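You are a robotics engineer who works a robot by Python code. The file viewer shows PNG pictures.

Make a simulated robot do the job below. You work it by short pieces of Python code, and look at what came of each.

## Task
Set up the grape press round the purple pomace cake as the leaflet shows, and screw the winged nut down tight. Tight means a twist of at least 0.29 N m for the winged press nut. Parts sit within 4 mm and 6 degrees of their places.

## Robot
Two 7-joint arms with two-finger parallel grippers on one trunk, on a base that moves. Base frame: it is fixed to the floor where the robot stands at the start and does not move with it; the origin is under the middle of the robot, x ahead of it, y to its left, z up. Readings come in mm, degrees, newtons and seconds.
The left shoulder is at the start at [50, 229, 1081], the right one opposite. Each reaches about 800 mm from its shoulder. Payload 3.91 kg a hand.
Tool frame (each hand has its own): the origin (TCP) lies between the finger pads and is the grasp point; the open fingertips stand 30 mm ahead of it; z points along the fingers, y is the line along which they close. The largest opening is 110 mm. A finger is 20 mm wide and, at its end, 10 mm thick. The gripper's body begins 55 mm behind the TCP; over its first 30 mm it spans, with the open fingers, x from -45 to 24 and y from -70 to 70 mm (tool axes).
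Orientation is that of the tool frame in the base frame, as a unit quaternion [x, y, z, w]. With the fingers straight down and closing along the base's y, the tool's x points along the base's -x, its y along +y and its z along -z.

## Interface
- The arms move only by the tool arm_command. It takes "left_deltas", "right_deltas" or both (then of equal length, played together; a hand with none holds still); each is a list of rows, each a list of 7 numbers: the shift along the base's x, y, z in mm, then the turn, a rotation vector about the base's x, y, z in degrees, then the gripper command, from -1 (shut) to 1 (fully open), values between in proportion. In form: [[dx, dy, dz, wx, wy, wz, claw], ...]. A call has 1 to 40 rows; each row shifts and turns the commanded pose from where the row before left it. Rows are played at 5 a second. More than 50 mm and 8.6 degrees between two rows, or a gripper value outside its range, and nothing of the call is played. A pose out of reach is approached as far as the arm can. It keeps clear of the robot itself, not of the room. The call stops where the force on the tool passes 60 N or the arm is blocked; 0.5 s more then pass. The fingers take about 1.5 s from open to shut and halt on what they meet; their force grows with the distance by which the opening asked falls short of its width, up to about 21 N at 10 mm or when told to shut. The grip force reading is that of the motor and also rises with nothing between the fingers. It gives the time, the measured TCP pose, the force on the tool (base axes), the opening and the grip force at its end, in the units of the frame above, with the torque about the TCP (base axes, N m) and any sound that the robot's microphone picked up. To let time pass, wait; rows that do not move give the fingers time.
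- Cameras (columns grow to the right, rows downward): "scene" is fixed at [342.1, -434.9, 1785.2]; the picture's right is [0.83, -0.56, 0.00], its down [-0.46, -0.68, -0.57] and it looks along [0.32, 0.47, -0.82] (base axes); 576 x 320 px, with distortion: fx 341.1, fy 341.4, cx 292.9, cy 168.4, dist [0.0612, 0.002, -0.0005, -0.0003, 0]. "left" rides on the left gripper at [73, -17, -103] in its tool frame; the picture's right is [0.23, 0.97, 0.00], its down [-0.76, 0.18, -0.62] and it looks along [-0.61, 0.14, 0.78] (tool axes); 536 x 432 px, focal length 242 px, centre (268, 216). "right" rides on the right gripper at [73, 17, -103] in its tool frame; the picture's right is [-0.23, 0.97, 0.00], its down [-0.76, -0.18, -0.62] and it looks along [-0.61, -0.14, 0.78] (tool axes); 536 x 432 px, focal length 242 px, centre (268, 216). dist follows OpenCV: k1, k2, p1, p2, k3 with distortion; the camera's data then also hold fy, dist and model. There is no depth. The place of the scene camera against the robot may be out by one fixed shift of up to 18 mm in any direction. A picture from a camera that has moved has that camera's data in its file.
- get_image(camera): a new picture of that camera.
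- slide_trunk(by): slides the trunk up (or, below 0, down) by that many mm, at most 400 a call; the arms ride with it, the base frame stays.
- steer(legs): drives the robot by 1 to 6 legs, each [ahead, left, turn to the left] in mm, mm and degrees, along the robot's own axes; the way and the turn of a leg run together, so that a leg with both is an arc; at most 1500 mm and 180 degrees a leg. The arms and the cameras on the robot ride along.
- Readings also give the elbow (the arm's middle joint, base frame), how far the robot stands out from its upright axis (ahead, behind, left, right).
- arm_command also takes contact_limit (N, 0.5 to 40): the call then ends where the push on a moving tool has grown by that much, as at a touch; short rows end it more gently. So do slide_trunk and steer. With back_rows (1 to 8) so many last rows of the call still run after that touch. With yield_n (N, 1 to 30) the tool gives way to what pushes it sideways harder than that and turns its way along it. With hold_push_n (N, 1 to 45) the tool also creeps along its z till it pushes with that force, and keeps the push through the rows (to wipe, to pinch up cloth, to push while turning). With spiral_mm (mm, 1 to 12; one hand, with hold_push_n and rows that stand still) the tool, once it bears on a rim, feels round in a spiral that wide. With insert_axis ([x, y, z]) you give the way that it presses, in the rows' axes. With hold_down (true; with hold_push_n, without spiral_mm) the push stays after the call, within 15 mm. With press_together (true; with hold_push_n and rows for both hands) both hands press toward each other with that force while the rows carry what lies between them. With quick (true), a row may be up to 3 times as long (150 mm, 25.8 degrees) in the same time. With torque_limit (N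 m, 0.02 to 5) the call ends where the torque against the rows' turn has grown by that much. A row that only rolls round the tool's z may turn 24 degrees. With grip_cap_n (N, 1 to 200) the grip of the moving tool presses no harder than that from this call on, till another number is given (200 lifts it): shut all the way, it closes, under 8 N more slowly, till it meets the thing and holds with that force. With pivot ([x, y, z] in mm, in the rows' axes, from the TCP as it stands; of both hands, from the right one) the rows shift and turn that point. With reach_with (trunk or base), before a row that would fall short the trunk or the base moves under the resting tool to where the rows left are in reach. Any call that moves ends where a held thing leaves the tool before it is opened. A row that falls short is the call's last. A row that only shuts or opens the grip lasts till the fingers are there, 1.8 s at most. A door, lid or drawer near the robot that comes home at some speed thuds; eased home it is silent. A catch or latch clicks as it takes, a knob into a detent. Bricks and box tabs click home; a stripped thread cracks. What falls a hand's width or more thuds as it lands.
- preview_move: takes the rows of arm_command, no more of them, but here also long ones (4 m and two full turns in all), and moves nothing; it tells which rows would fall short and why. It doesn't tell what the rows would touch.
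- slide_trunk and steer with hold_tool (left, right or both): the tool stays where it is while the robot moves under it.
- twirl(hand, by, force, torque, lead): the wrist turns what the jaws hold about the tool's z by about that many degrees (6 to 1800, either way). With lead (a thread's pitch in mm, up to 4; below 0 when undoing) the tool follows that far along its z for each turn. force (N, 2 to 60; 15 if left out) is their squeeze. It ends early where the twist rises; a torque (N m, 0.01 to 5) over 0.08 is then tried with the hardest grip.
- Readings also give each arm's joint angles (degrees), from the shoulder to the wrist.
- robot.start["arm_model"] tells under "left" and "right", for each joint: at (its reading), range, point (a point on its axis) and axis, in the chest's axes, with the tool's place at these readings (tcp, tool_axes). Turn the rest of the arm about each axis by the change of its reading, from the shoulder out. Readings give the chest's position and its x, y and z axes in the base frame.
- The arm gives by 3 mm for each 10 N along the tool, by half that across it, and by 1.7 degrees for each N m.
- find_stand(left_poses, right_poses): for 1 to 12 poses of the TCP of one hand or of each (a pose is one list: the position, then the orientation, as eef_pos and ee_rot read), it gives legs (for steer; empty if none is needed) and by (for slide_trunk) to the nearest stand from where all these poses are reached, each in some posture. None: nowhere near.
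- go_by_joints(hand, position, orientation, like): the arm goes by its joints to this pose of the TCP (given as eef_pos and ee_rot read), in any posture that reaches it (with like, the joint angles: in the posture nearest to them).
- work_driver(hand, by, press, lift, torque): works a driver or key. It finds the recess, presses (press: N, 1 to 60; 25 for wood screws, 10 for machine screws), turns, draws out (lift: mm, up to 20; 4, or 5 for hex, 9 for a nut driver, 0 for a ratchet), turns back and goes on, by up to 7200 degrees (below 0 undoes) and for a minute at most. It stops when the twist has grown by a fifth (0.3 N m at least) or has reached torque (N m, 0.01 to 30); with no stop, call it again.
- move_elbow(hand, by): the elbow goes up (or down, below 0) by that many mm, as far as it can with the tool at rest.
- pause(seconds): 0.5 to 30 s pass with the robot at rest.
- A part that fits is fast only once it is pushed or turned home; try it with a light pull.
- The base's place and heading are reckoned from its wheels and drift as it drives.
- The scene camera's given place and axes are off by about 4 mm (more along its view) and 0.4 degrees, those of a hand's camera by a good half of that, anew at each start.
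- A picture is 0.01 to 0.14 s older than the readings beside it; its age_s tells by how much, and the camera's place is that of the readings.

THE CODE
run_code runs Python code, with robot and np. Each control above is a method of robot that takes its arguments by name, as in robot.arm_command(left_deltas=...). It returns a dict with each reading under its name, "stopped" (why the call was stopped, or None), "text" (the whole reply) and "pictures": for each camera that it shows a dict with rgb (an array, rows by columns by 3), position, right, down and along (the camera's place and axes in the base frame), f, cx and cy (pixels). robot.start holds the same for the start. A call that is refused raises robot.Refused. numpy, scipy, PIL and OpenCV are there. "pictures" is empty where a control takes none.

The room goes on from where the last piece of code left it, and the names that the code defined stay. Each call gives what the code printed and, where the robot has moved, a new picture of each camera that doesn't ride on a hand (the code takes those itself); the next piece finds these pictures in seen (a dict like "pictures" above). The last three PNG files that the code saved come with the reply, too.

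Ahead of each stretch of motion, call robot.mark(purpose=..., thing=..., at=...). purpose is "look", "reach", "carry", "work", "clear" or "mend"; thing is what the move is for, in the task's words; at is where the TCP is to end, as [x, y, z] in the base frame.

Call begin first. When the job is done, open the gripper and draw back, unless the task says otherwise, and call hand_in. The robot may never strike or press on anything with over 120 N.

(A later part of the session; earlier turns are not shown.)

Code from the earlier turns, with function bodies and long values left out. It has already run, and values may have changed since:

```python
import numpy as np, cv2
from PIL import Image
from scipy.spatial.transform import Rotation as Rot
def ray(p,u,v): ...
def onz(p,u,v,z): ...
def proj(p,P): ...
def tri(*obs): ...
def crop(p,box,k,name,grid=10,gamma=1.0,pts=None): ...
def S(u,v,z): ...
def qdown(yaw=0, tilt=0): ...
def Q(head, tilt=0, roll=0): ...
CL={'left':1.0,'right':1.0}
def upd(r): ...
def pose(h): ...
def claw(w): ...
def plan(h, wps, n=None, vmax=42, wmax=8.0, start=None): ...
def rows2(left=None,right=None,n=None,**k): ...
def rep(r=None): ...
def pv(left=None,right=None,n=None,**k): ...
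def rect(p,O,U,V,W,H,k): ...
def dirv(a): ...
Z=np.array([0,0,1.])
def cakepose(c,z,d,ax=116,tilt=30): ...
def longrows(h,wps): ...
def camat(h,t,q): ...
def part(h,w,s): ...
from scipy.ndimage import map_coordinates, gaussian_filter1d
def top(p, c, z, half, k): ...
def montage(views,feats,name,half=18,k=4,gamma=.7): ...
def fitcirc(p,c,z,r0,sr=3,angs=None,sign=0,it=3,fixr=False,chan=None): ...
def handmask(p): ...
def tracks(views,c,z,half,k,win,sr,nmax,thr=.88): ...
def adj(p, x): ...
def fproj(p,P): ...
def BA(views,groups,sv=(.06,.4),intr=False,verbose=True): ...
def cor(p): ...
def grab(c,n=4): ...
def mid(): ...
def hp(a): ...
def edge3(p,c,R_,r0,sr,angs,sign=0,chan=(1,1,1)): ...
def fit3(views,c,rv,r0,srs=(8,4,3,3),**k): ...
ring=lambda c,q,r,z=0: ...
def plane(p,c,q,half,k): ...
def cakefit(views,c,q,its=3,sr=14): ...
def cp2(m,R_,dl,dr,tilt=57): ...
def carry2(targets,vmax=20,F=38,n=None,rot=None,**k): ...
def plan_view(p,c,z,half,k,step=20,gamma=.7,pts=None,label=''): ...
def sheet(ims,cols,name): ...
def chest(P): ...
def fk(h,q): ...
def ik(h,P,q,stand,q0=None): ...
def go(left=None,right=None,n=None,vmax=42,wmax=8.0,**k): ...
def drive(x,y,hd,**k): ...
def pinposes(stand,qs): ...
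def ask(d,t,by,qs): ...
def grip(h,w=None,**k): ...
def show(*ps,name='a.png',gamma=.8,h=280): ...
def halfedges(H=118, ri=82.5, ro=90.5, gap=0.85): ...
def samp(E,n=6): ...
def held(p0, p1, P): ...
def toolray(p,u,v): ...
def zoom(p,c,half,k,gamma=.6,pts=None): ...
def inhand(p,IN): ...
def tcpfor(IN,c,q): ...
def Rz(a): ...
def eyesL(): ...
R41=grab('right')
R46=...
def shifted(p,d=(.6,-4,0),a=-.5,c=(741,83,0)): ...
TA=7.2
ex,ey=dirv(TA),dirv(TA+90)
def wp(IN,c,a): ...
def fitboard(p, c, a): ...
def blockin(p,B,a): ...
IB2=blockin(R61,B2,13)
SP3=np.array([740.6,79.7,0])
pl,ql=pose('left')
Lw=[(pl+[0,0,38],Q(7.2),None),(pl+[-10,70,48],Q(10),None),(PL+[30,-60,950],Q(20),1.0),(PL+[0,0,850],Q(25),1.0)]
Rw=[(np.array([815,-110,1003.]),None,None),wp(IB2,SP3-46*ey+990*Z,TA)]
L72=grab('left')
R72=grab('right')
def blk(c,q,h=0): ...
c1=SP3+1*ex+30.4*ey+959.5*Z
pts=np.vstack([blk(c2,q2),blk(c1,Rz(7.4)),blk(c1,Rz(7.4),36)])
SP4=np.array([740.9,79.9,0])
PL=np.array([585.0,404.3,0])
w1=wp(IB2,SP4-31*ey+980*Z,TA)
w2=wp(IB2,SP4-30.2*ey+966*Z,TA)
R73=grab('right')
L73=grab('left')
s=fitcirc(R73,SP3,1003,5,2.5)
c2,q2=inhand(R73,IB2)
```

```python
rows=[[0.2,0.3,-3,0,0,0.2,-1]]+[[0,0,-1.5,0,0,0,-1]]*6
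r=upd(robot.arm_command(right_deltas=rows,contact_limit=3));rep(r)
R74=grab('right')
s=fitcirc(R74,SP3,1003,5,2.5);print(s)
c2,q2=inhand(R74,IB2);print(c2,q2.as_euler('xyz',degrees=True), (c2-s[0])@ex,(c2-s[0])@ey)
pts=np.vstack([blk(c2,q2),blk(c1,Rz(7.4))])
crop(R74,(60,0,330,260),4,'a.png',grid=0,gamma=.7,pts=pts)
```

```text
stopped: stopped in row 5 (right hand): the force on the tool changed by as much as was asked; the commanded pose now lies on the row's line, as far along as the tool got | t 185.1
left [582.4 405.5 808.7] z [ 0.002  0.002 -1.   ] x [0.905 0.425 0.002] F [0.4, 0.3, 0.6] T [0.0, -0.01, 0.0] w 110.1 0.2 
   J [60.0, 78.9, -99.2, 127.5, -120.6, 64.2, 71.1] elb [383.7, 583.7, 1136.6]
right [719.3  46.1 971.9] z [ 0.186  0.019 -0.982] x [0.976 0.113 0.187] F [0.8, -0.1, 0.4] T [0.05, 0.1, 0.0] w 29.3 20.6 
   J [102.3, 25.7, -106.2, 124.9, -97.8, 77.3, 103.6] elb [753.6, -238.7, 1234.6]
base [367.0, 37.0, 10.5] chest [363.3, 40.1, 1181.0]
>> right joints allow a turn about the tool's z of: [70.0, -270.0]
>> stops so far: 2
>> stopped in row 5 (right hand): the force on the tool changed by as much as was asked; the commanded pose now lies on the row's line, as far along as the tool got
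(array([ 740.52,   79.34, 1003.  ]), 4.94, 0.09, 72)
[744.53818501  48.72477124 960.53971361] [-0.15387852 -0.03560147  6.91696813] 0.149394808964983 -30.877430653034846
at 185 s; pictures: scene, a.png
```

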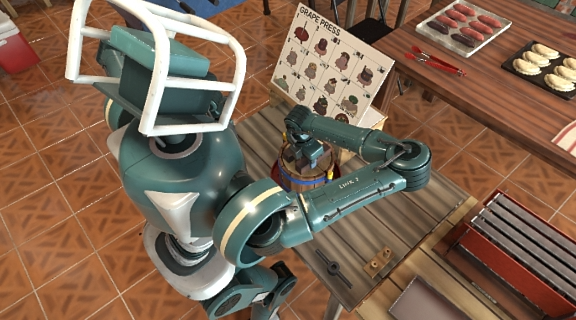

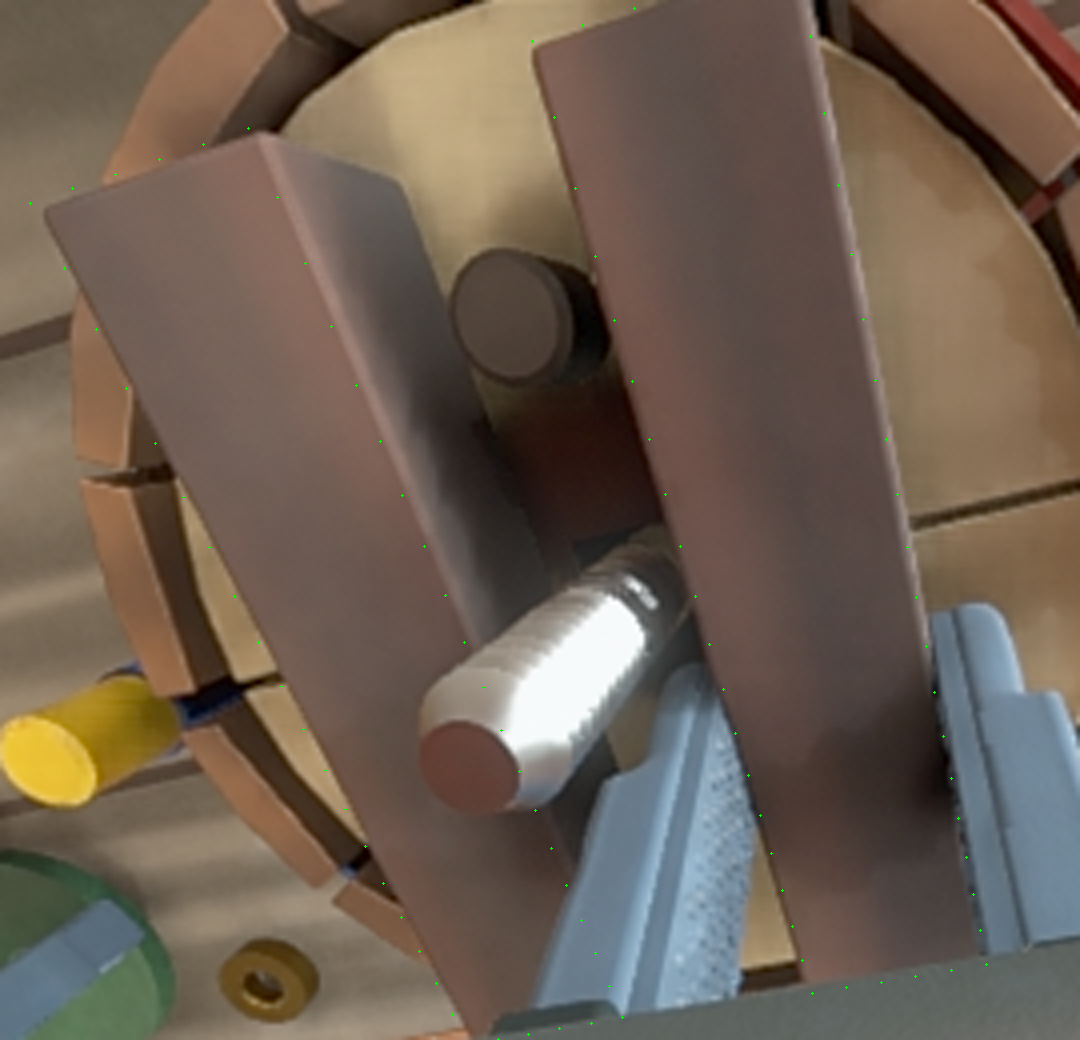

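```python
pr,qr=pose('right')
robot.mark(purpose='clear',thing='second block',at=[float(x) for x in pr+qr.apply([0,0,-40])])
grip('right',37)
R75=grab('right')
NU=np.array([633,-222,0.])
for nm in ('R72','R73','R75','R41','R46'):
    p=globals()[nm]
    for z in (784,788): print(nm,p['position'].round(0),fitcirc(p,NU,z,17,4),fitcirc(p,NU,z,8,3))
pr,qr=pose('right')
Rw=[(pr+qr.apply([0,0,-40]),None,None),(pr+[-5,-70,50],Q(15,8),None),(NU+[25,60,960],Q(70),claw(60)),(NU+[0,0,865],Q(97),claw(60))]
pv(right=Rw);pv(right=Rw+[(NU+[0,0,795],Q(97),claw(60))])
show(R74,R75)
sheet([zoom(R72,proj(R72,[NU+780*Z])[0],70,7),zoom(R46,proj(R46,[NU+780*Z])[0],70,7)],2,'b.png')
```

```text
stopped: None | t 185.7
left [582.4 405.5 808.7] z [ 0.002  0.002 -1.   ] x [0.905 0.425 0.002] F [-0.6, 0.2, -0.9] T [-0.01, 0.03, 0.0] w 110.1 0.0 
   J [60.0, 78.9, -99.2, 127.5, -120.6, 64.2, 71.1] elb [383.7, 583.7, 1136.6]
right [719.3  46.  971.9] z [ 0.186  0.019 -0.982] x [0.976 0.113 0.187] F [0.7, 0.2, 0.6] T [0.02, -0.02, 0.0] w 36.4 0.0 
   J [102.3, 25.7, -106.2, 124.9, -97.7, 77.3, 103.6] elb [753.6, -238.7, 1234.6]
base [367.0, 37.0, 10.5] chest [363.3, 40.1, 1181.0]
>> right joints allow a turn about the tool's z of: [70.0, -270.0]
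>> stops so far: 2
R72 [ 774.   22. 1118.] (array([ 633.18, -222.93,  784.  ]), 18.23, 0.3, 72) (array([ 633.84, -222.66,  784.  ]), 8.09, 0.11, 72)
R72 [ 774.   22. 1118.] (array([ 634.87, -220.01,  788.  ]), 18.01, 0.29, 72) (array([ 635.52, -219.73,  788.  ]), 8.0, 0.1, 72)
R73 [ 773.   37. 1094.] (array([ 632.82, -223.68,  784.  ]), 18.26, 0.18, 72) (array([ 633.21, -223.2 ,  784.  ]), 8.21, 0.11, 72)
R73 [ 773.   37. 1094.] (array([ 634.6, -220.3,  788. ]), 18.01, 0.2, 72) (array([ 635.  , -219.83,  788.  ]), 8.11, 0.11, 72)
R75 [ 772.   36. 1089.] (array([ 631.71, -225.43,  784.  ]), 18.29, 0.19, 70) (array([ 632.18, -224.95,  784.  ]), 8.16, 0.1, 72)
R75 [ 772.   36. 1089.] (array([ 633.56, -221.99,  788.  ]), 18.05, 0.19, 70) (array([ 634.02, -221.52,  788.  ]), 8.05, 0.1, 72)
R41 [ 743. -214.  989.] (array([ 631.13, -222.09,  784.  ]), 18.24, 0.09, 72) (array([ 631.87, -222.34,  784.  ]), 8.7, 0.11, 72)
R41 [ 743. -214.  989.] (array([ 633.31, -221.94,  788.  ]), 17.88, 0.1, 72) (array([ 634.04, -222.17,  788.  ]), 8.53, 0.1, 72)
R46 [ 803. -204.  987.] (array([ 629.76, -220.99,  784.  ]), 18.32, 0.1, 70) (array([ 630.59, -221.19,  784.  ]), 8.63, 0.25, 72)
R46 [ 803. -204.  987.] (array([ 633.19, -220.67,  788.  ]), 17.96, 0.1, 71) (array([ 634.01, -220.83,  788.  ]), 8.45, 0.21, 72)
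15 rows: right hand would fall short: row 9, 10, 11, 12, 13 (row 9: joint 4 at its end (1 is at the shoulder); short by 18.0 mm and 6.0 degrees; the last pose is in reach with the trunk moved by 50.0 mm; with reach_with the robot looks for a place from which the rows are in reach)
17 rows: right hand would fall short: row 9, 10, 11, 12, 13 (row 9: joint 4 at its end (1 is at the shoulder); short by 12.0 mm and 4.0 degrees; another posture of the arm reaches the last pose; with reach_with the robot looks for a place from which the rows are in reach)
at 186 s; pictures: scene, a.png, b.png
```

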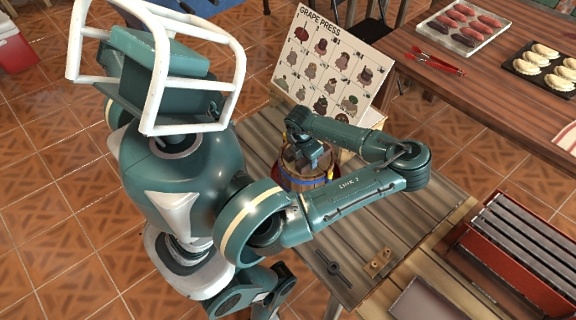

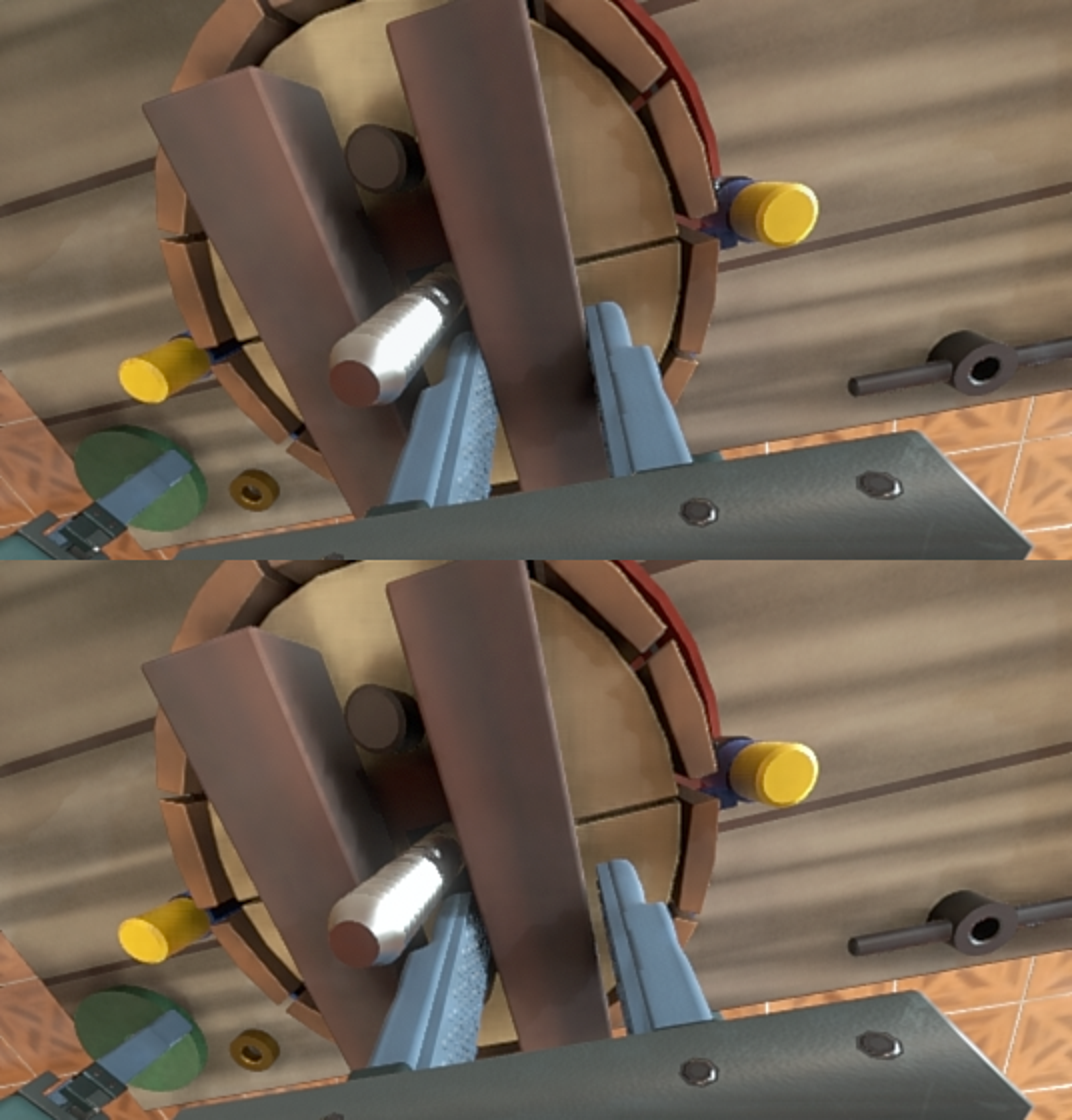

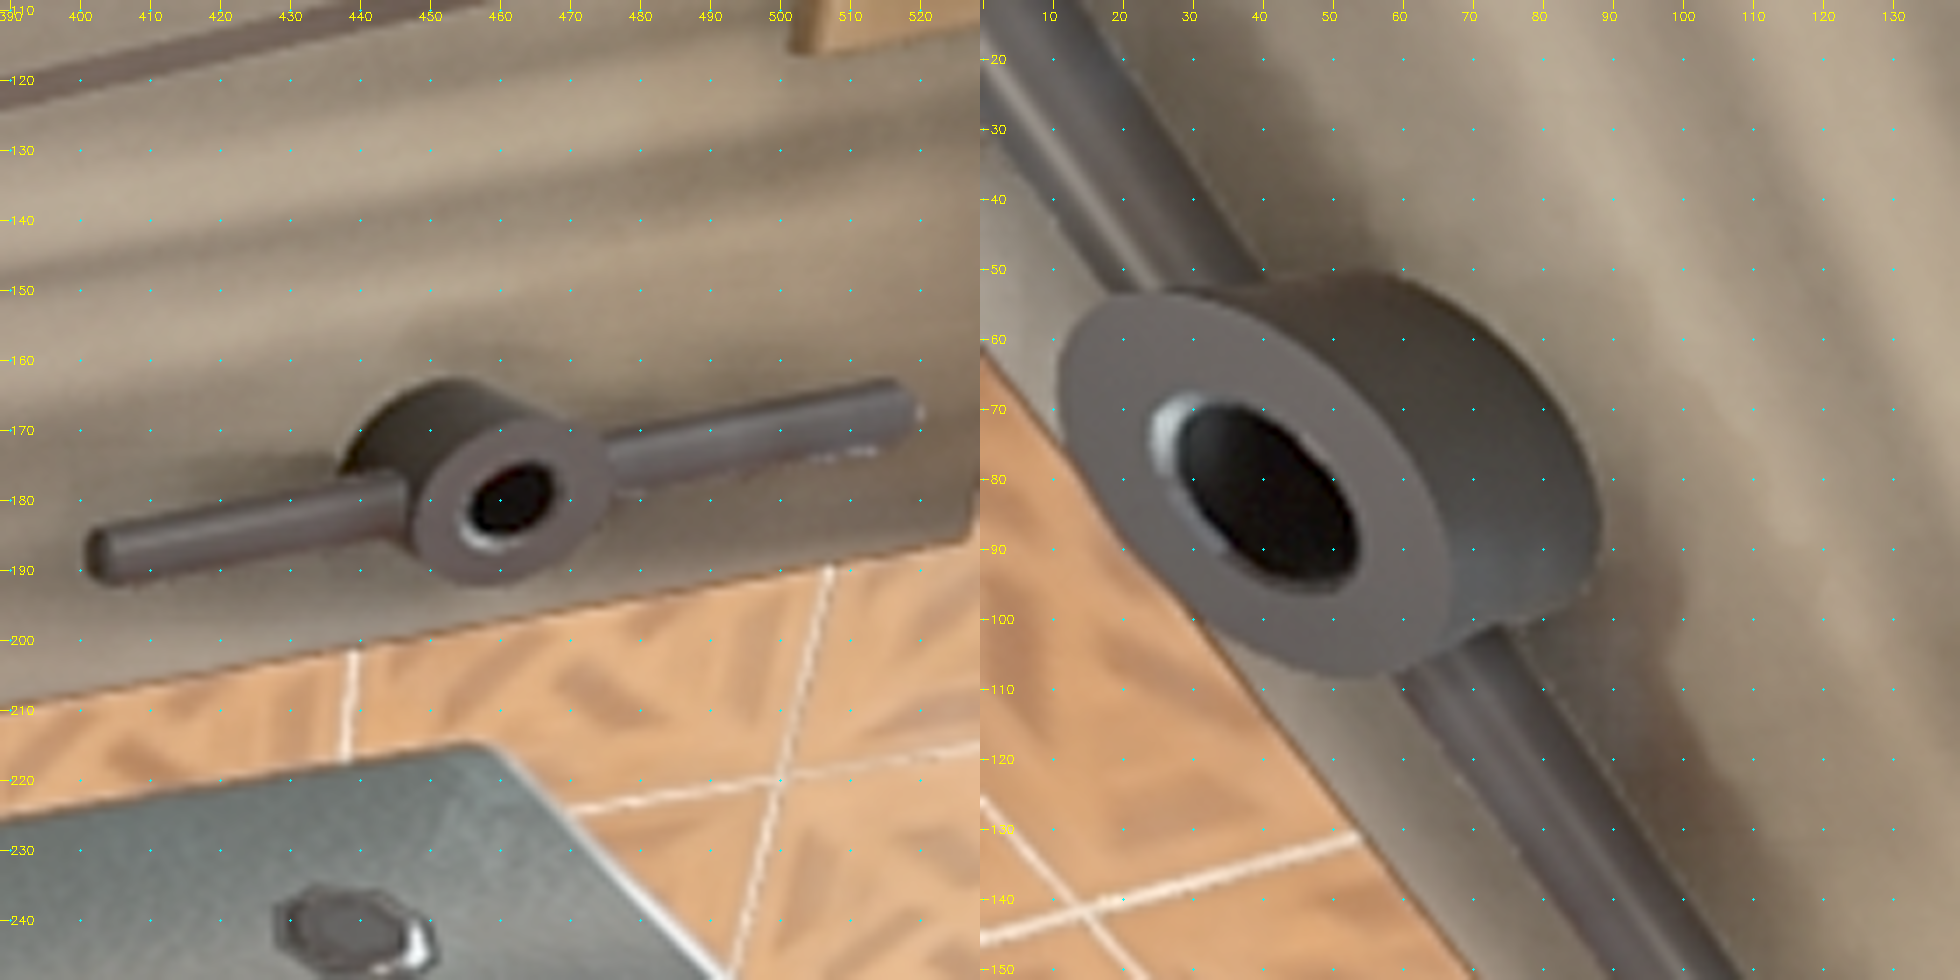

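```python
NU=np.array([633.8,-221,0.])
for cz in (1181,1231,1271):
    st=np.array([363.3,40.1,cz,10.35])
    print('chest',cz)
    for P,q in [(NU+795*Z,Q(97)),(NU+830*Z,Q(97)),(NU+870*Z,Q(97)),(NU+[50,50,870],Q(97)),(NU+[80,130,1040],Q(97)),(SP4+1040*Z,Q(250)),(SP4+1010*Z,Q(-50))]:
        print(' R',P,ik('right',P,q,st))
    for P,q in [(PL+792*Z,Q(25)),(np.array([567,311,792]),Q(25)),(np.array([567,311,850]),Q(25)),(np.array([620,300,900]),Q(25)),(SP4+1040*Z,Q(7))]:
        print(' L',P,ik('left',P,q,st))
```

```text
chest 1181
 R [ 633.8 -221.   795. ] (array([  34.,   82.,  -83.,  135., -133.,   64.,  -24.]), 0.0, array([ 545., -469., 1130.]))
 R [ 633.8 -221.   830. ] (array([  38.,   86.,  -81.,  140., -128.,   67.,  -25.]), 0.0, array([ 536., -474., 1150.]))
 R [ 633.8 -221.   870. ] (array([ -14.,   90.,  -21.,  144., -119.,   71.,  -28.]), 4.1, array([ 525., -478., 1167.]))
 R [ 683.8 -171.   870. ] (array([  62.,   75.,  -90.,  137., -115.,   77.,  -21.]), 0.0, array([ 595., -449., 1134.]))
 R [ 713.8  -91.  1040. ] (array([ 111.,   57., -102.,  133.,  -78.,   86.,  -11.]), 0.0, array([ 671., -388., 1245.]))
 R [ 740.9   79.9 1040. ] (array([ 148.,   -5., -144.,  109.,  -21.,   44.,  169.]), 0.0, array([ 622., -107., 1433.]))
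 R [ 740.9   79.9 1010. ] (array([ 109.,   20., -107.,  109.,  -76.,   75.,  145.]), 0.0, array([ 748., -211., 1275.]))
 L [585.  404.3 792. ] (array([  58.,   77., -100.,  124., -122.,   62.,   71.]), 0.0, array([ 392.,  580., 1131.]))
 L [567 311 792] (array([  46.,   65.,  -91.,  133., -133.,   74.,   89.]), 0.0, array([ 429.,  561., 1076.]))
 L [567 311 850] (array([  56.,   68.,  -92.,  140., -124.,   79.,   90.]), 0.0, array([ 430.,  570., 1106.]))
 L [620 300 900] (array([  76.,   62.,  -97.,  136., -108.,   82.,   91.]), 0.0, array([ 481.,  562., 1139.]))
 L [ 740.9   79.9 1040. ] (array([ 108.,   11., -100.,  101.,  -74.,   81.,   84.]), 0.0, array([ 654.,  364., 1273.]))
chest 1231
 R [ 633.8 -221.   795. ] (array([  29.,   76.,  -84.,  127., -138.,   60.,  -23.]), 0.0, array([ 553., -459., 1150.]))
 R [ 633.8 -221.   830. ] (array([  32.,   80.,  -83.,  133., -135.,   62.,  -23.]), 0.0, array([ 548., -466., 1171.]))
 R [ 633.8 -221.   870. ] (array([  37.,   85.,  -82.,  139., -129.,   66.,  -24.]), 0.0, array([ 539., -473., 1195.]))
 R [ 683.8 -171.   870. ] (array([  53.,   71.,  -90.,  132., -123.,   73.,  -21.]), 0.0, array([ 599., -441., 1160.]))
 R [ 713.8  -91.  1040. ] (array([ 100.,   57., -102.,  134.,  -88.,   84.,  -10.]), 0.0, array([ 679., -388., 1261.]))
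 R [ 740.9   79.9 1040. ] (array([ 142.,   -8., -147.,  110.,  -24.,   36.,  171.]), 0.0, array([ 641.,  -85., 1461.]))
 R [ 740.9   79.9 1010. ] (array([  98.,   21., -104.,  109.,  -87.,   77.,  148.]), 0.0, array([ 760., -212., 1267.]))
 L [585.  404.3 792. ] (array([  51.,   72., -100.,  117., -127.,   57.,   72.]), 0.0, array([ 407.,  574., 1156.]))
 L [567 311 792] (array([  40.,   61.,  -92.,  125., -138.,   69.,   88.]), 0.0, array([ 430.,  551., 1102.]))
 L [567 311 850] (array([  47.,   65.,  -91.,  134., -132.,   75.,   89.]), 0.0, array([ 429.,  562., 1130.]))
 L [620 300 900] (array([  65.,   60.,  -95.,  132., -117.,   79.,   90.]), 0.0, array([ 479.,  556., 1157.]))
 L [ 740.9   79.9 1040. ] (array([ 100.,   11., -100.,  101.,  -82.,   80.,   86.]), 0.0, array([ 664.,  366., 1280.]))
chest 1271
 R [ 633.8 -221.   795. ] (array([  26.,   71.,  -85.,  120., -142.,   56.,  -22.]), 0.0, array([ 558., -449., 1165.]))
 R [ 633.8 -221.   830. ] (array([  28.,   76.,  -84.,  126., -139.,   59.,  -23.]), 0.0, array([ 554., -458., 1187.]))
 R [ 633.8 -221.   870. ] (array([  32.,   80.,  -83.,  133., -135.,   62.,  -23.]), 0.0, array([ 548., -466., 1211.]))
 R [ 683.8 -171.   870. ] (array([  48.,   68.,  -91.,  126., -128.,   69.,  -21.]), 0.0, array([ 602., -434., 1181.]))
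 R [ 713.8  -91.  1040. ] (array([  91.,   57., -101.,  134.,  -96.,   82.,   -9.]), 0.0, array([ 682., -387., 1272.]))
 R [ 740.9   79.9 1040. ] (array([ 134.,   -8., -147.,  107.,  -29.,   35.,  172.]), 13.6, array([ 671.,  -84., 1473.]))
 R [ 740.9   79.9 1010. ] (array([  88.,   21., -101.,  108.,  -95.,   79.,  148.]), 0.0, array([ 762., -214., 1257.]))
 L [585.  404.3 792. ] (array([  35.,   67.,  -85.,  110., -130.,   56.,   69.]), 0.0, array([ 400.,  563., 1158.]))
 L [567 311 792] (array([  36.,   57.,  -92.,  117., -141.,   65.,   87.]), 0.0, array([ 433.,  540., 1123.]))
 L [567 311 850] (array([  42.,   62.,  -91.,  128., -136.,   71.,   88.]), 0.0, array([ 430.,  555., 1150.]))
 L [620 300 900] (array([  58.,   58.,  -95.,  127., -123.,   76.,   88.]), 0.0, array([ 476.,  550., 1174.]))
 L [ 740.9   79.9 1040. ] (array([  93.,   11., -100.,  101.,  -89.,   80.,   87.]), 0.0, array([ 668.,  367., 1282.]))
at 186 s; pictures: none, as the robot has not moved
```

```python
def lower_edge(p,c,r,zs,spread=50):
    o=p['position'];a0=np.degrees(np.arctan2(o[1]-c[1],o[0]-c[0]));an=np.radians(np.arange(a0-spread,a0+spread,3))
    img=p['rgb'].astype(float);out=[]
    for z in zs:
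        uv=proj(p,np.c_[c[0]+r*np.cos(an),c[1]+r*np.sin(an),np.full(len(an),z)])
        out.append(np.stack([map_coordinates(img[...,j],[uv[:,1],uv[:,0]],order=3) for j in range(3)],-1))
    g=np.linalg.norm(np.gradient(np.array(out),axis=0),axis=2).mean(1)
    from scipy.signal import find_peaks
    pk=find_peaks(g,prominence=g.max()*.08)[0]
    return [(round(float(zs[i]),1),round(float(g[i]),1)) for i in pk]
zs=np.arange(750,795,.2)
print('nut',lower_edge(R46,(633.2,-220.7),18,zs),lower_edge(R41,(633.3,-221.9),18,zs))
for nm in('L72','L70','L60','R72'):
    p=globals()[nm];w=fitcirc(p,(567.5,311),770.5,18,2.5);print(nm,'washer',w,lower_edge(p,w[0],18,zs))
    w=fitcirc(p,PL,771,50,2.5);print(nm,'plate',w,lower_edge(p,w[0],50,zs,35))
pr,qr=pose('right')
Rw=[(pr+qr.apply([0,0,-40]),None,None),(pr+[5,-70,50],Q(15,8),None),(np.array([730,-150,950.]),Q(65),claw(60)),(np.array([665,-200,845.]),Q(97),claw(60))]
pv(right=Rw);pv(right=Rw+[(NU+[0,0,826],Q(97),claw(60)),(NU+[0,0,795],Q(97),claw(60))])
```

```text
nut [(760.8, 8.9), (788.0, 6.0)] [(761.4, 4.2), (788.2, 4.5)]
L72 washer (array([567.8 , 311.23, 770.5 ]), 18.13, 0.2, 72) [(759.8, 3.9), (770.2, 9.2), (782.8, 4.1)]
L72 plate (array([585.16, 404.4 , 771.  ]), 49.96, 0.11, 72) [(760.2, 0.3), (773.6, 0.3)]
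L70 washer (array([566.73, 310.84, 770.5 ]), 17.99, 0.11, 70) [(760.0, 3.9), (770.6, 2.8), (782.0, 1.4), (789.2, 1.3)]
L70 plate (array([584.16, 403.84, 771.  ]), 49.92, 0.13, 35) [(760.4, 4.3), (771.2, 3.4), (774.8, 2.9), (778.4, 2.8), (782.2, 2.8), (786.0, 2.8), (789.4, 2.8), (793.0, 2.8)]
L60 washer (array([566.12, 310.43, 770.5 ]), 18.0, 0.1, 72) [(759.4, 4.4), (770.4, 5.1), (783.0, 2.7)]
L60 plate (array([583.7, 403.8, 771. ]), 50.01, 0.12, 43) [(760.0, 5.4), (771.0, 5.3)]
R72 washer (array([567.12, 312.22, 770.5 ]), 17.92, 0.19, 69) [(759.4, 4.9), (770.6, 2.1), (784.4, 1.2), (793.8, 3.9)]
R72 plate (array([584.26, 405.33, 771.  ]), 50.04, 0.2, 68) [(759.6, 3.3), (771.0, 3.4)]
15 rows: every row is in reach
17 rows: every row is in reach
at 186 s; pictures: scene
```

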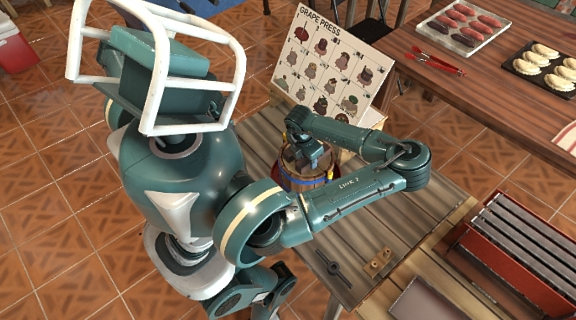

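```python
ds=[]
for i in range(3):
    p=grab('left');w=fitcirc(p,PL,771.2,50,2.5);ds.append(np.r_[w[0]-p['tcp'],w[1],p['tcp']])
print(np.round(ds,2))
d=np.mean(ds,0)
pl,ql=pose('left')
tgt=pl+[d[0],d[1],0];tgt[2]=pl[2]+(792-d[6])
robot.mark(purpose='reach',thing='green plate',at=[float(x) for x in tgt])
go(left=[(tgt,Q(25),1.0)],right=Rw)
L76=grab('left');R76=grab('right')
for z in (770,772): 
    w=fitcirc(L76,PL,z,50,2.5);print(w,L76['rot'].inv().apply(w[0]-L76['tcp']))
show(L76,R76)
```

```text
[[  2.79  -1.22 -37.23  50.   582.34 405.04 808.43]
 [  2.87  -1.15 -37.09  49.95 582.31 404.81 808.29]
 [  2.91  -1.15 -37.02  49.94 582.3  404.7  808.22]]
stopped: None | t 189.1
left [584.8 403.3 792.5] z [ 0.002  0.002 -1.   ] x [0.905 0.425 0.002] F [0.6, -0.6, -0.1] T [-0.02, -0.01, -0.01] w 110.1 0.1 
   J [58.5, 77.0, -99.8, 125.4, -122.2, 62.7, 71.9] elb [390.4, 580.5, 1130.8]
right [ 666.  -199.5  845.6] z [-0.004 -0.005 -1.   ] x [-0.126  0.992 -0.004] F [-0.5, -0.4, -0.6] T [0.01, 0.06, 0.02] w 60.1 0.1 
   J [87.2, 78.4, -124.7, 137.7, -119.7, 66.5, -21.1] elb [587.6, -459.2, 1165.8]
base [367.0, 37.0, 10.5] chest [363.2, 41.6, 1179.6]
>> left joints allow a turn about the tool's z of: [250.0, -100.0]
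>> right joints allow a turn about the tool's z of: [190.0, -150.0]
>> stops so far: 2
(array([585.15, 403.72, 770.  ]), 50.33, 0.19, 68) [ 0.25164988  0.15750299 22.6506815 ]
(array([586.06, 404.43, 772.  ]), 49.52, 0.2, 68) [ 1.38358684 -0.10013137 20.65454942]
at 189 s; pictures: scene, a.png
```

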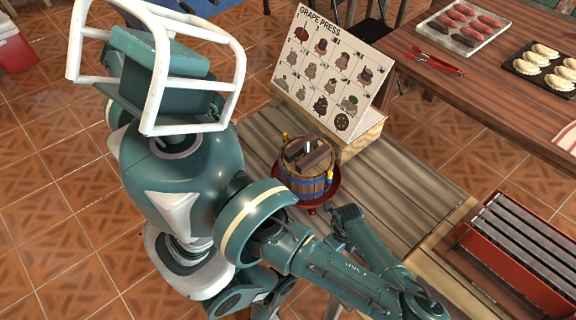

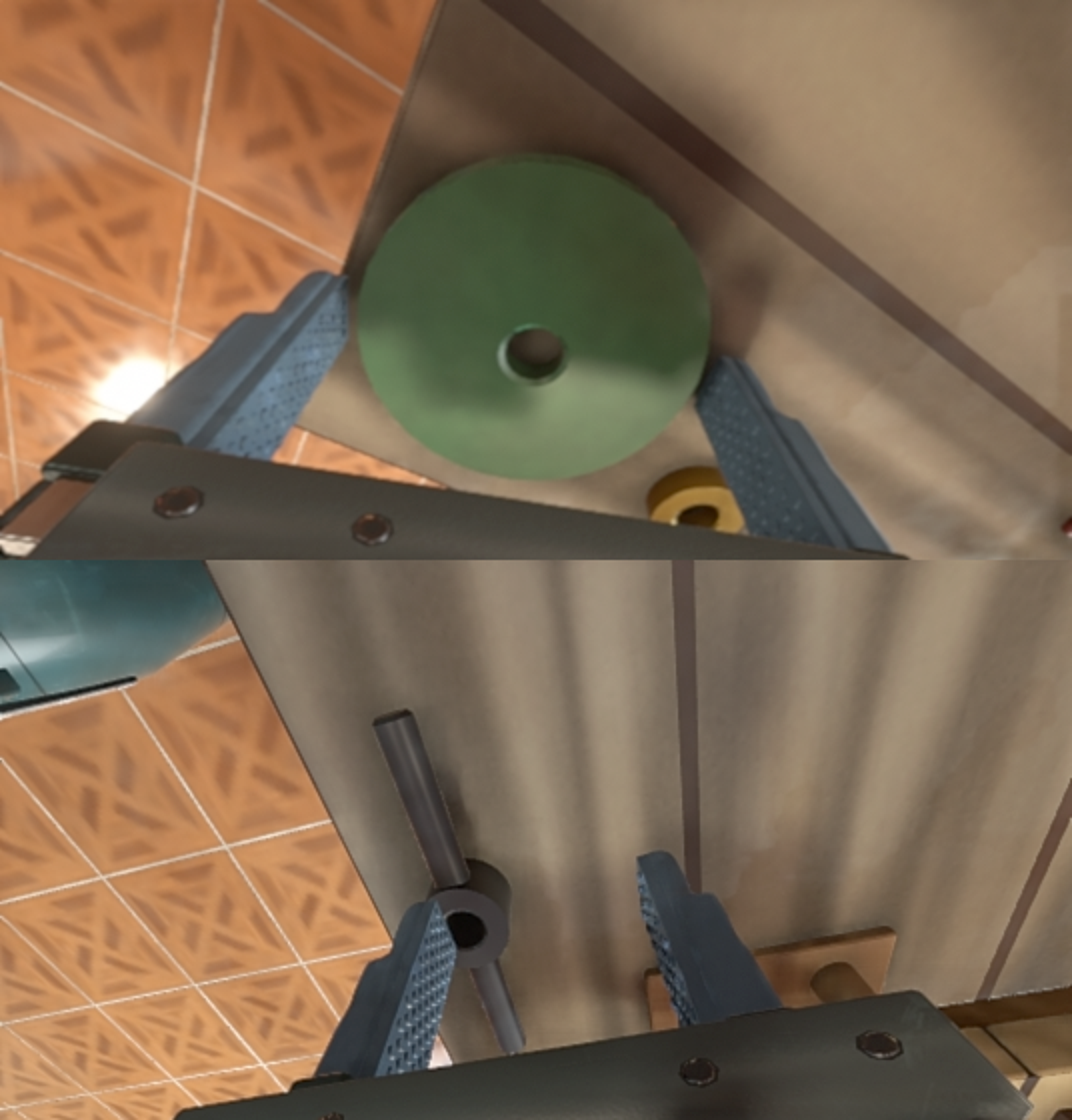

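```python
r=upd(robot.arm_command(left_deltas=[[0.5,0.2,-1.7,0,0,0,1],[0,0,0,0,0,0,-1]]));CL['left']=-1.0;rep(r)
L77=grab('left')
def disc_in_hand(p,r,z0,sr=2.5,angs=None):
    # fit in tool frame: build a pseudo picture whose world is the tool frame flipped (z up)
    F=Rot.from_quat([1,0,0,0]);R_=F*p['rot'].inv();q=dict(p)
    q['position']=R_.apply(p['position']-p['tcp'])
    for k in('right','down','along'): q[k]=R_.apply(p[k])
    z=-z0;c=(0,0)
    for _ in range(3):
        w=fitcirc(q,c,z,r,sr,angs=angs);o=q['position'];P=o+(w[0]-o)*r/w[1];c=P[:2];z=P[2]
    return F.apply(P).round(2),w[2:],q
print(disc_in_hand(L77,50,20)[:2])
```

```text
stopped: None | t 190.3
left [585.9 404.9 791.2] z [-0.002 -0.    -1.   ] x [ 0.904  0.427 -0.002] F [0.4, 2.6, 0.5] T [-0.03, -0.01, -0.03] w 97.8 21.4 
   J [58.3, 76.7, -99.7, 124.6, -121.8, 62.4, 71.5] elb [394.6, 581.6, 1129.2]
right [ 666.3 -199.4  845.6] z [-0.004 -0.005 -1.   ] x [-0.126  0.992 -0.004] F [0.5, 0.1, 0.0] T [-0.02, 0.03, 0.02] w 60.1 0.0 
   J [87.2, 78.4, -124.7, 137.6, -119.6, 66.5, -21.2] elb [584.6, -456.9, 1165.4]
base [367.0, 37.0, 10.5] chest [363.2, 41.7, 1179.6]
>> left joints allow a turn about the tool's z of: [250.0, -100.0]
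>> stops so far: 2
(array([-0.66,  1.07, 19.37]), (0.2, 71))
at 190 s; pictures: scene
```

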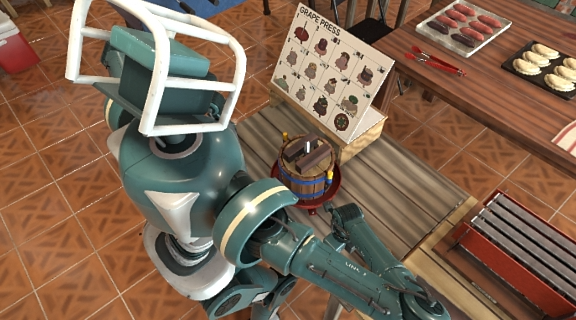

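```python
robot.mark(purpose='carry',thing='green plate',at=[741.,80.,991.])
pl,ql=pose('left')
go(left=[(pl+[3,-2,25],None,None)],n=3)
L78=grab('left');print(disc_in_hand(L78,50,20)[:2])
show(L77,L78)
pl,ql=pose('left')
Lw=[(np.array([615,365,900.]),Q(22),None),(np.array([675,255,1020.]),Q(15),None),(np.array([725,130,1052.]),Q(9),None),(SP4+1048*Z,Q(7.2),None)]
pv(left=Lw,vmax=30)
```

```text
stopped: None | t 191.2
left [587.  402.5 815.5] z [-0.002 -0.    -1.   ] x [ 0.904  0.427 -0.002] F [0.3, -0.2, -6.4] T [-0.01, 0.0, 0.03] w 97.8 20.8 
   J [60.4, 78.3, -97.5, 127.6, -118.8, 65.9, 70.9] elb [389.3, 583.6, 1136.9]
right [ 666.4 -199.3  845.7] z [-0.004 -0.005 -1.   ] x [-0.126  0.992 -0.004] F [0.5, -0.4, -0.6] T [0.01, -0.03, 0.03] w 60.1 0.1 
   J [87.2, 78.4, -124.7, 137.6, -119.6, 66.5, -21.2] elb [584.6, -456.9, 1165.4]
base [367.0, 37.0, 10.5] chest [363.3, 41.8, 1179.6]
>> left joints allow a turn about the tool's z of: [240.0, -100.0]
>> stops so far: 2
(array([-0.62,  1.12, 19.64]), (0.29, 69))
18 rows: every row is in reach
at 191 s; pictures: scene, a.png
```

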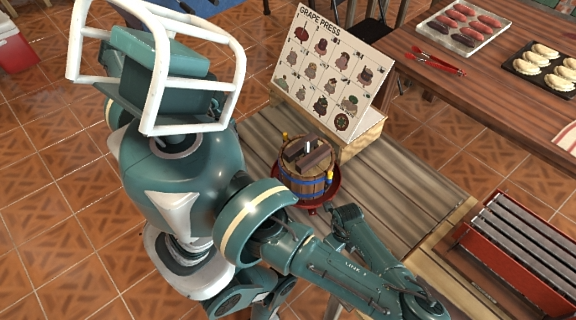

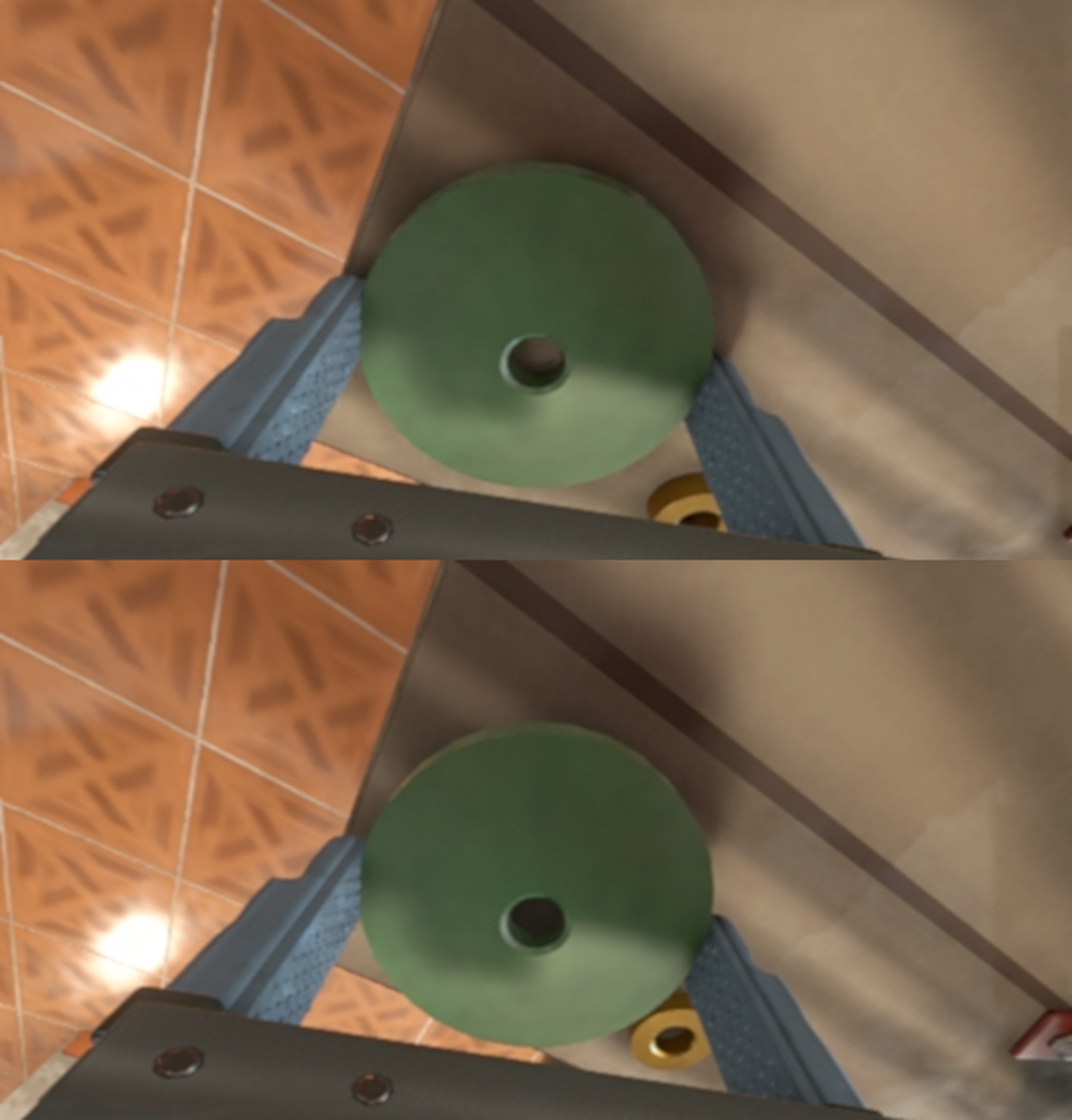

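```python
import time
for i in range(3):
    time.sleep(.5);p=grab('left');print(disc_in_hand(p,50,20)[:2],disc_in_hand(p,10,20,1.0)[:2])
q=disc_in_hand(p,50,20)[2]
for r0 in(8.5,10): print(fitcirc(q,(0,0),-19.6,r0,.9))
sheet([zoom(L77,(268,180),30,14),zoom(p,(268,180),30,14)],2,'a.png')
```

```text
(array([-0.63,  1.14, 19.64]), (0.28, 69)) (array([-7.84,  1.79, 33.09]), (0.21, 49))
(array([-0.68,  1.2 , 19.64]), (0.29, 70)) (array([-8.09,  1.9 , 33.63]), (0.2, 48))
(array([-0.61,  1.1 , 19.61]), (0.27, 70)) (array([-8.13,  1.92, 33.76]), (0.28, 49))
(array([ -0.11,  -0.92, -19.6 ]), 8.37, 0.09, 72)
(array([-1.06e+00, -1.00e-02, -1.96e+01]), 9.43, 0.18, 53)
at 191 s; pictures: a.png
```

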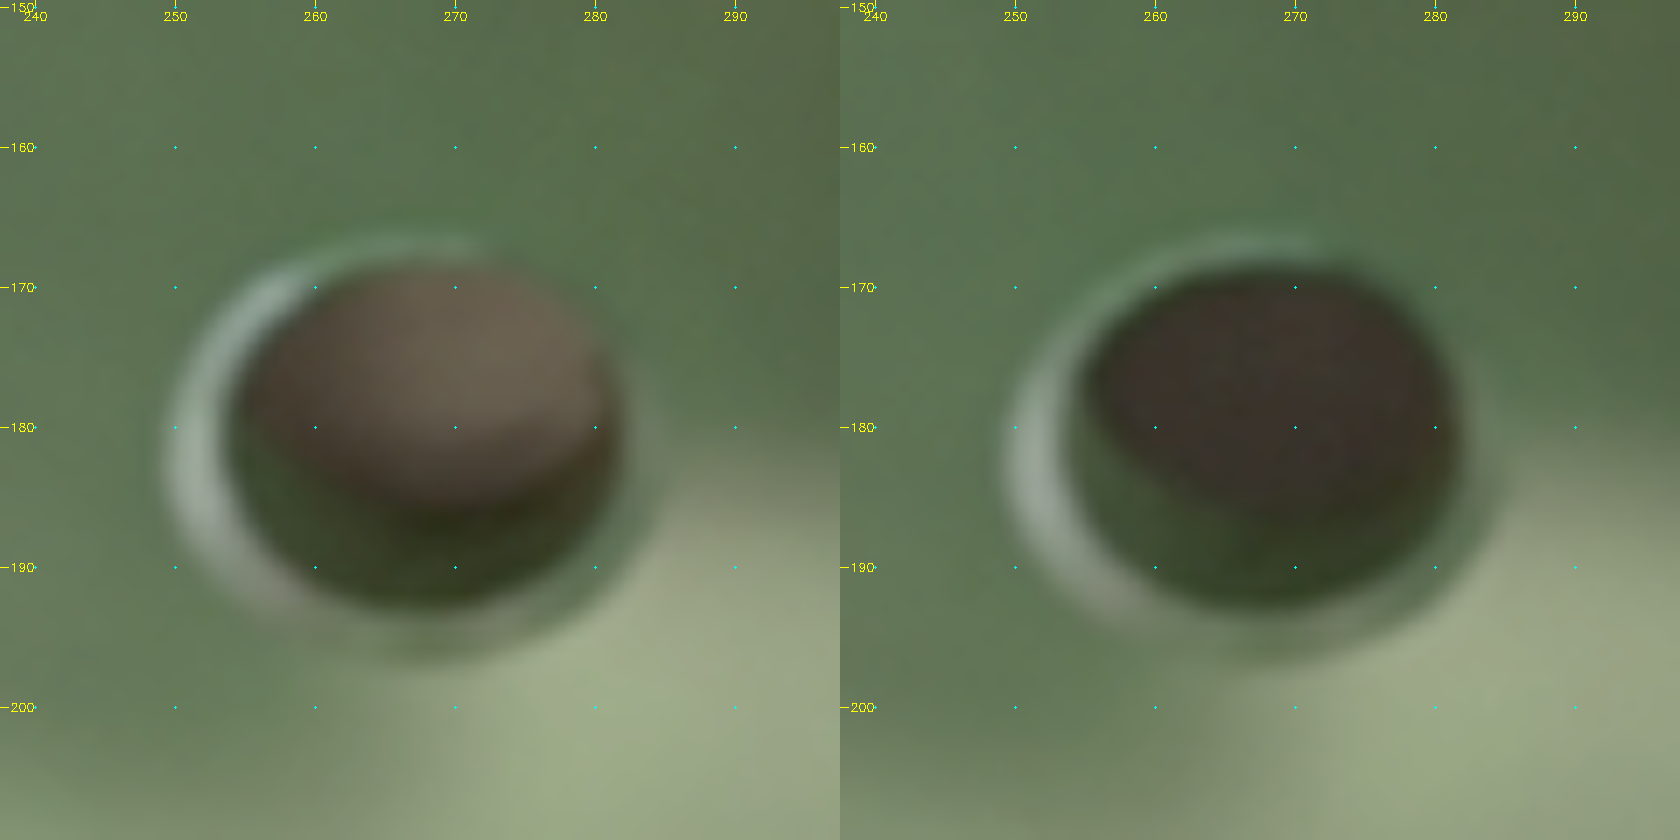

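```python
Lw=[(np.array([615,365,900.]),Q(22),None),(np.array([668,255,1020.]),Q(14),None),(SP4-35*ex+58*ey+1046*Z,Q(7.2),None)]
go(left=Lw,vmax=28)
L79=grab('left');print(disc_in_hand(L79,50,20)[:2])
s=fitcirc(L79,SP3,1003,5,2.5);print(s,L79['tcp'])
show(L79)
c2f=SP4+0.1*ex-30.9*ey+960*Z
pts=np.vstack([blk(c2f,Rz(6.9)),blk(c1,Rz(7.4))])
Image.fromarray(plan_view(L79,SP4,959.5,110,4,pts=pts)).save('b.png')
```

```text
stopped: None | t 195.0
left [ 699.5  132.1 1046.5] z [ 0.004  0.002 -1.   ] x [0.993 0.122 0.004] F [0.2, -0.2, -6.8] T [0.04, 0.0, -0.01] w 97.8 20.7 
   J [91.9, 21.8, -80.6, 115.1, -84.3, 98.5, 90.6] elb [641.9, 424.3, 1189.7]
right [ 666.4 -199.4  845.7] z [-0.004 -0.005 -1.   ] x [-0.126  0.992 -0.004] F [0.7, 0.1, -0.7] T [0.0, 0.03, -0.01] w 60.1 0.0 
   J [86.4, 78.7, -123.4, 137.8, -119.4, 67.0, -21.4] elb [582.6, -452.0, 1163.8]
base [367.0, 37.0, 10.5] chest [363.0, 40.8, 1177.9]
>> left joints allow a turn about the tool's z of: [260.0, -80.0]
>> stops so far: 2
(array([-0.52,  1.05, 19.38]), (0.39, 68))
(array([ 741.33,   79.37, 1003.  ]), 5.07, 0.1, 68) [ 699.73654788  132.68071924 1047.14123536]
at 195 s; pictures: scene, a.png, b.png
```

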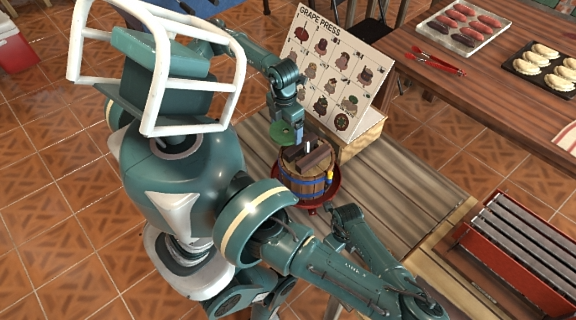

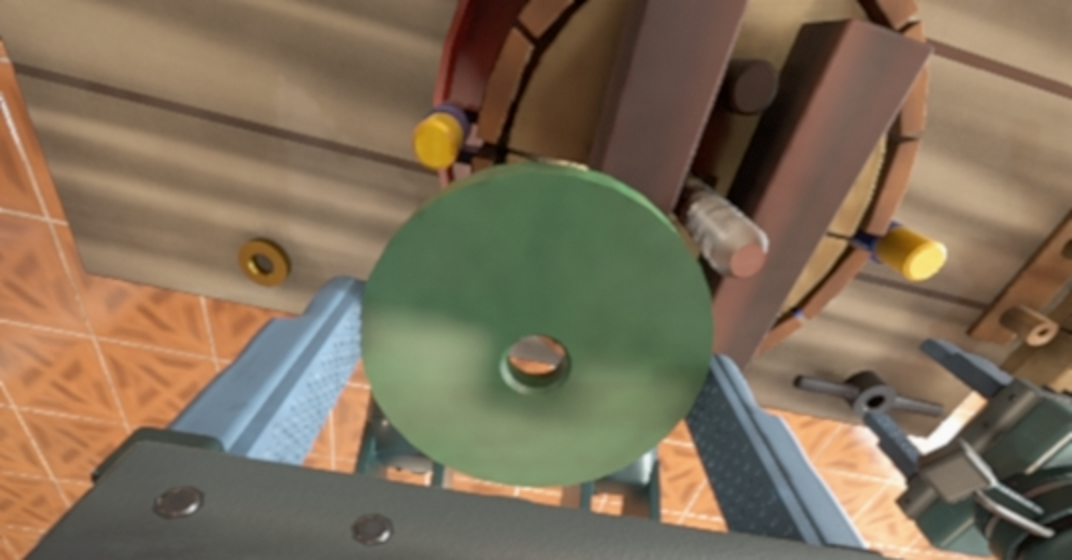

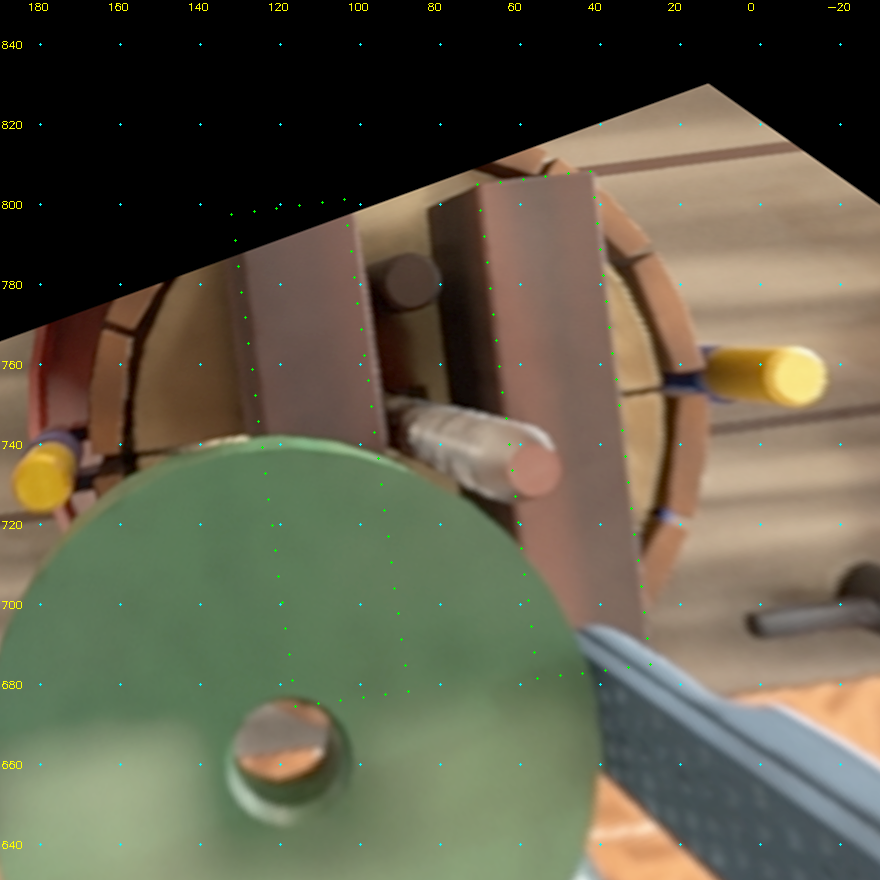

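```python
HP=np.array([-0.6,1.05,19.5])
hw=L79['tcp']+L79['rot'].apply(HP+[0,0,11]);d=s[0]-hw;print(d)
pl,ql=pose('left')
go(left=[(pl+[d[0]*.9,d[1]*.9,-2],None,None),(pl+[d[0],d[1],d[2]+4],None,None)],vmax=24)
r=upd(robot.arm_command(left_deltas=[[0,0,-2.5,0,0,0,-1]]*4,contact_limit=3));rep(r)
L80=grab('left');print(disc_in_hand(L80,50,20)[:2],L80['tcp']+L80['rot'].apply(HP))
an=np.radians(np.arange(0,360,15));circ=lambda c,r:np.array(c)+np.c_[r*np.cos(an),r*np.sin(an),0*an]
Image.fromarray(zoom(L80,(268,180),30,14,pts=circ(SP4+1003*Z,5))).save('a.png')
```

```text
[ 41.93001203 -52.27935742 -13.63655506]
stopped: None | t 196.5
left [ 740.    77.9 1038.1] z [ 0.004  0.002 -1.   ] x [0.993 0.122 0.004] F [-0.4, 0.5, -6.5] T [-0.01, -0.01, 0.02] w 97.8 20.5 
   J [91.6, 10.7, -82.8, 100.7, -87.2, 97.1, 86.9] elb [666.3, 370.0, 1186.6]
right [ 666.5 -199.4  845.4] z [-0.004 -0.005 -1.   ] x [-0.126  0.992 -0.004] F [0.3, -0.3, 1.4] T [-0.02, -0.01, -0.03] w 60.1 0.0 
   J [86.4, 78.7, -123.4, 137.8, -119.4, 67.0, -21.4] elb [582.6, -452.0, 1163.8]
base [367.0, 37.0, 10.5] chest [363.2, 40.7, 1177.9]
>> left joints allow a turn about the tool's z of: [250.0, -80.0]
>> stops so far: 2
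stopped: None | t 197.7
left [ 740.8   79.7 1027.9] z [ 0.004  0.002 -1.   ] x [0.993 0.122 0.004] F [-0.2, 0.2, -6.6] T [-0.02, 0.01, -0.01] w 97.8 20.2 
   J [90.7, 10.9, -83.7, 101.2, -88.3, 96.3, 87.1] elb [669.4, 368.3, 1184.3]
right [ 666.5 -199.5  845.4] z [-0.004 -0.005 -1.   ] x [-0.126  0.992 -0.004] F [0.3, 0.5, 0.0] T [-0.02, -0.01, 0.0] w 60.1 0.1 
   J [86.4, 78.7, -123.4, 137.8, -119.4, 67.0, -21.4] elb [582.6, -452.0, 1163.8]
base [367.0, 37.0, 10.5] chest [363.2, 40.7, 1177.9]
>> left joints allow a turn about the tool's z of: [250.0, -80.0]
>> stops so far: 2
(array([ 0.59,  0.66, 18.5 ]), (0.34, 71)) [ 740.60441127   78.75699353 1008.02034157]
at 198 s; pictures: scene, a.png
```

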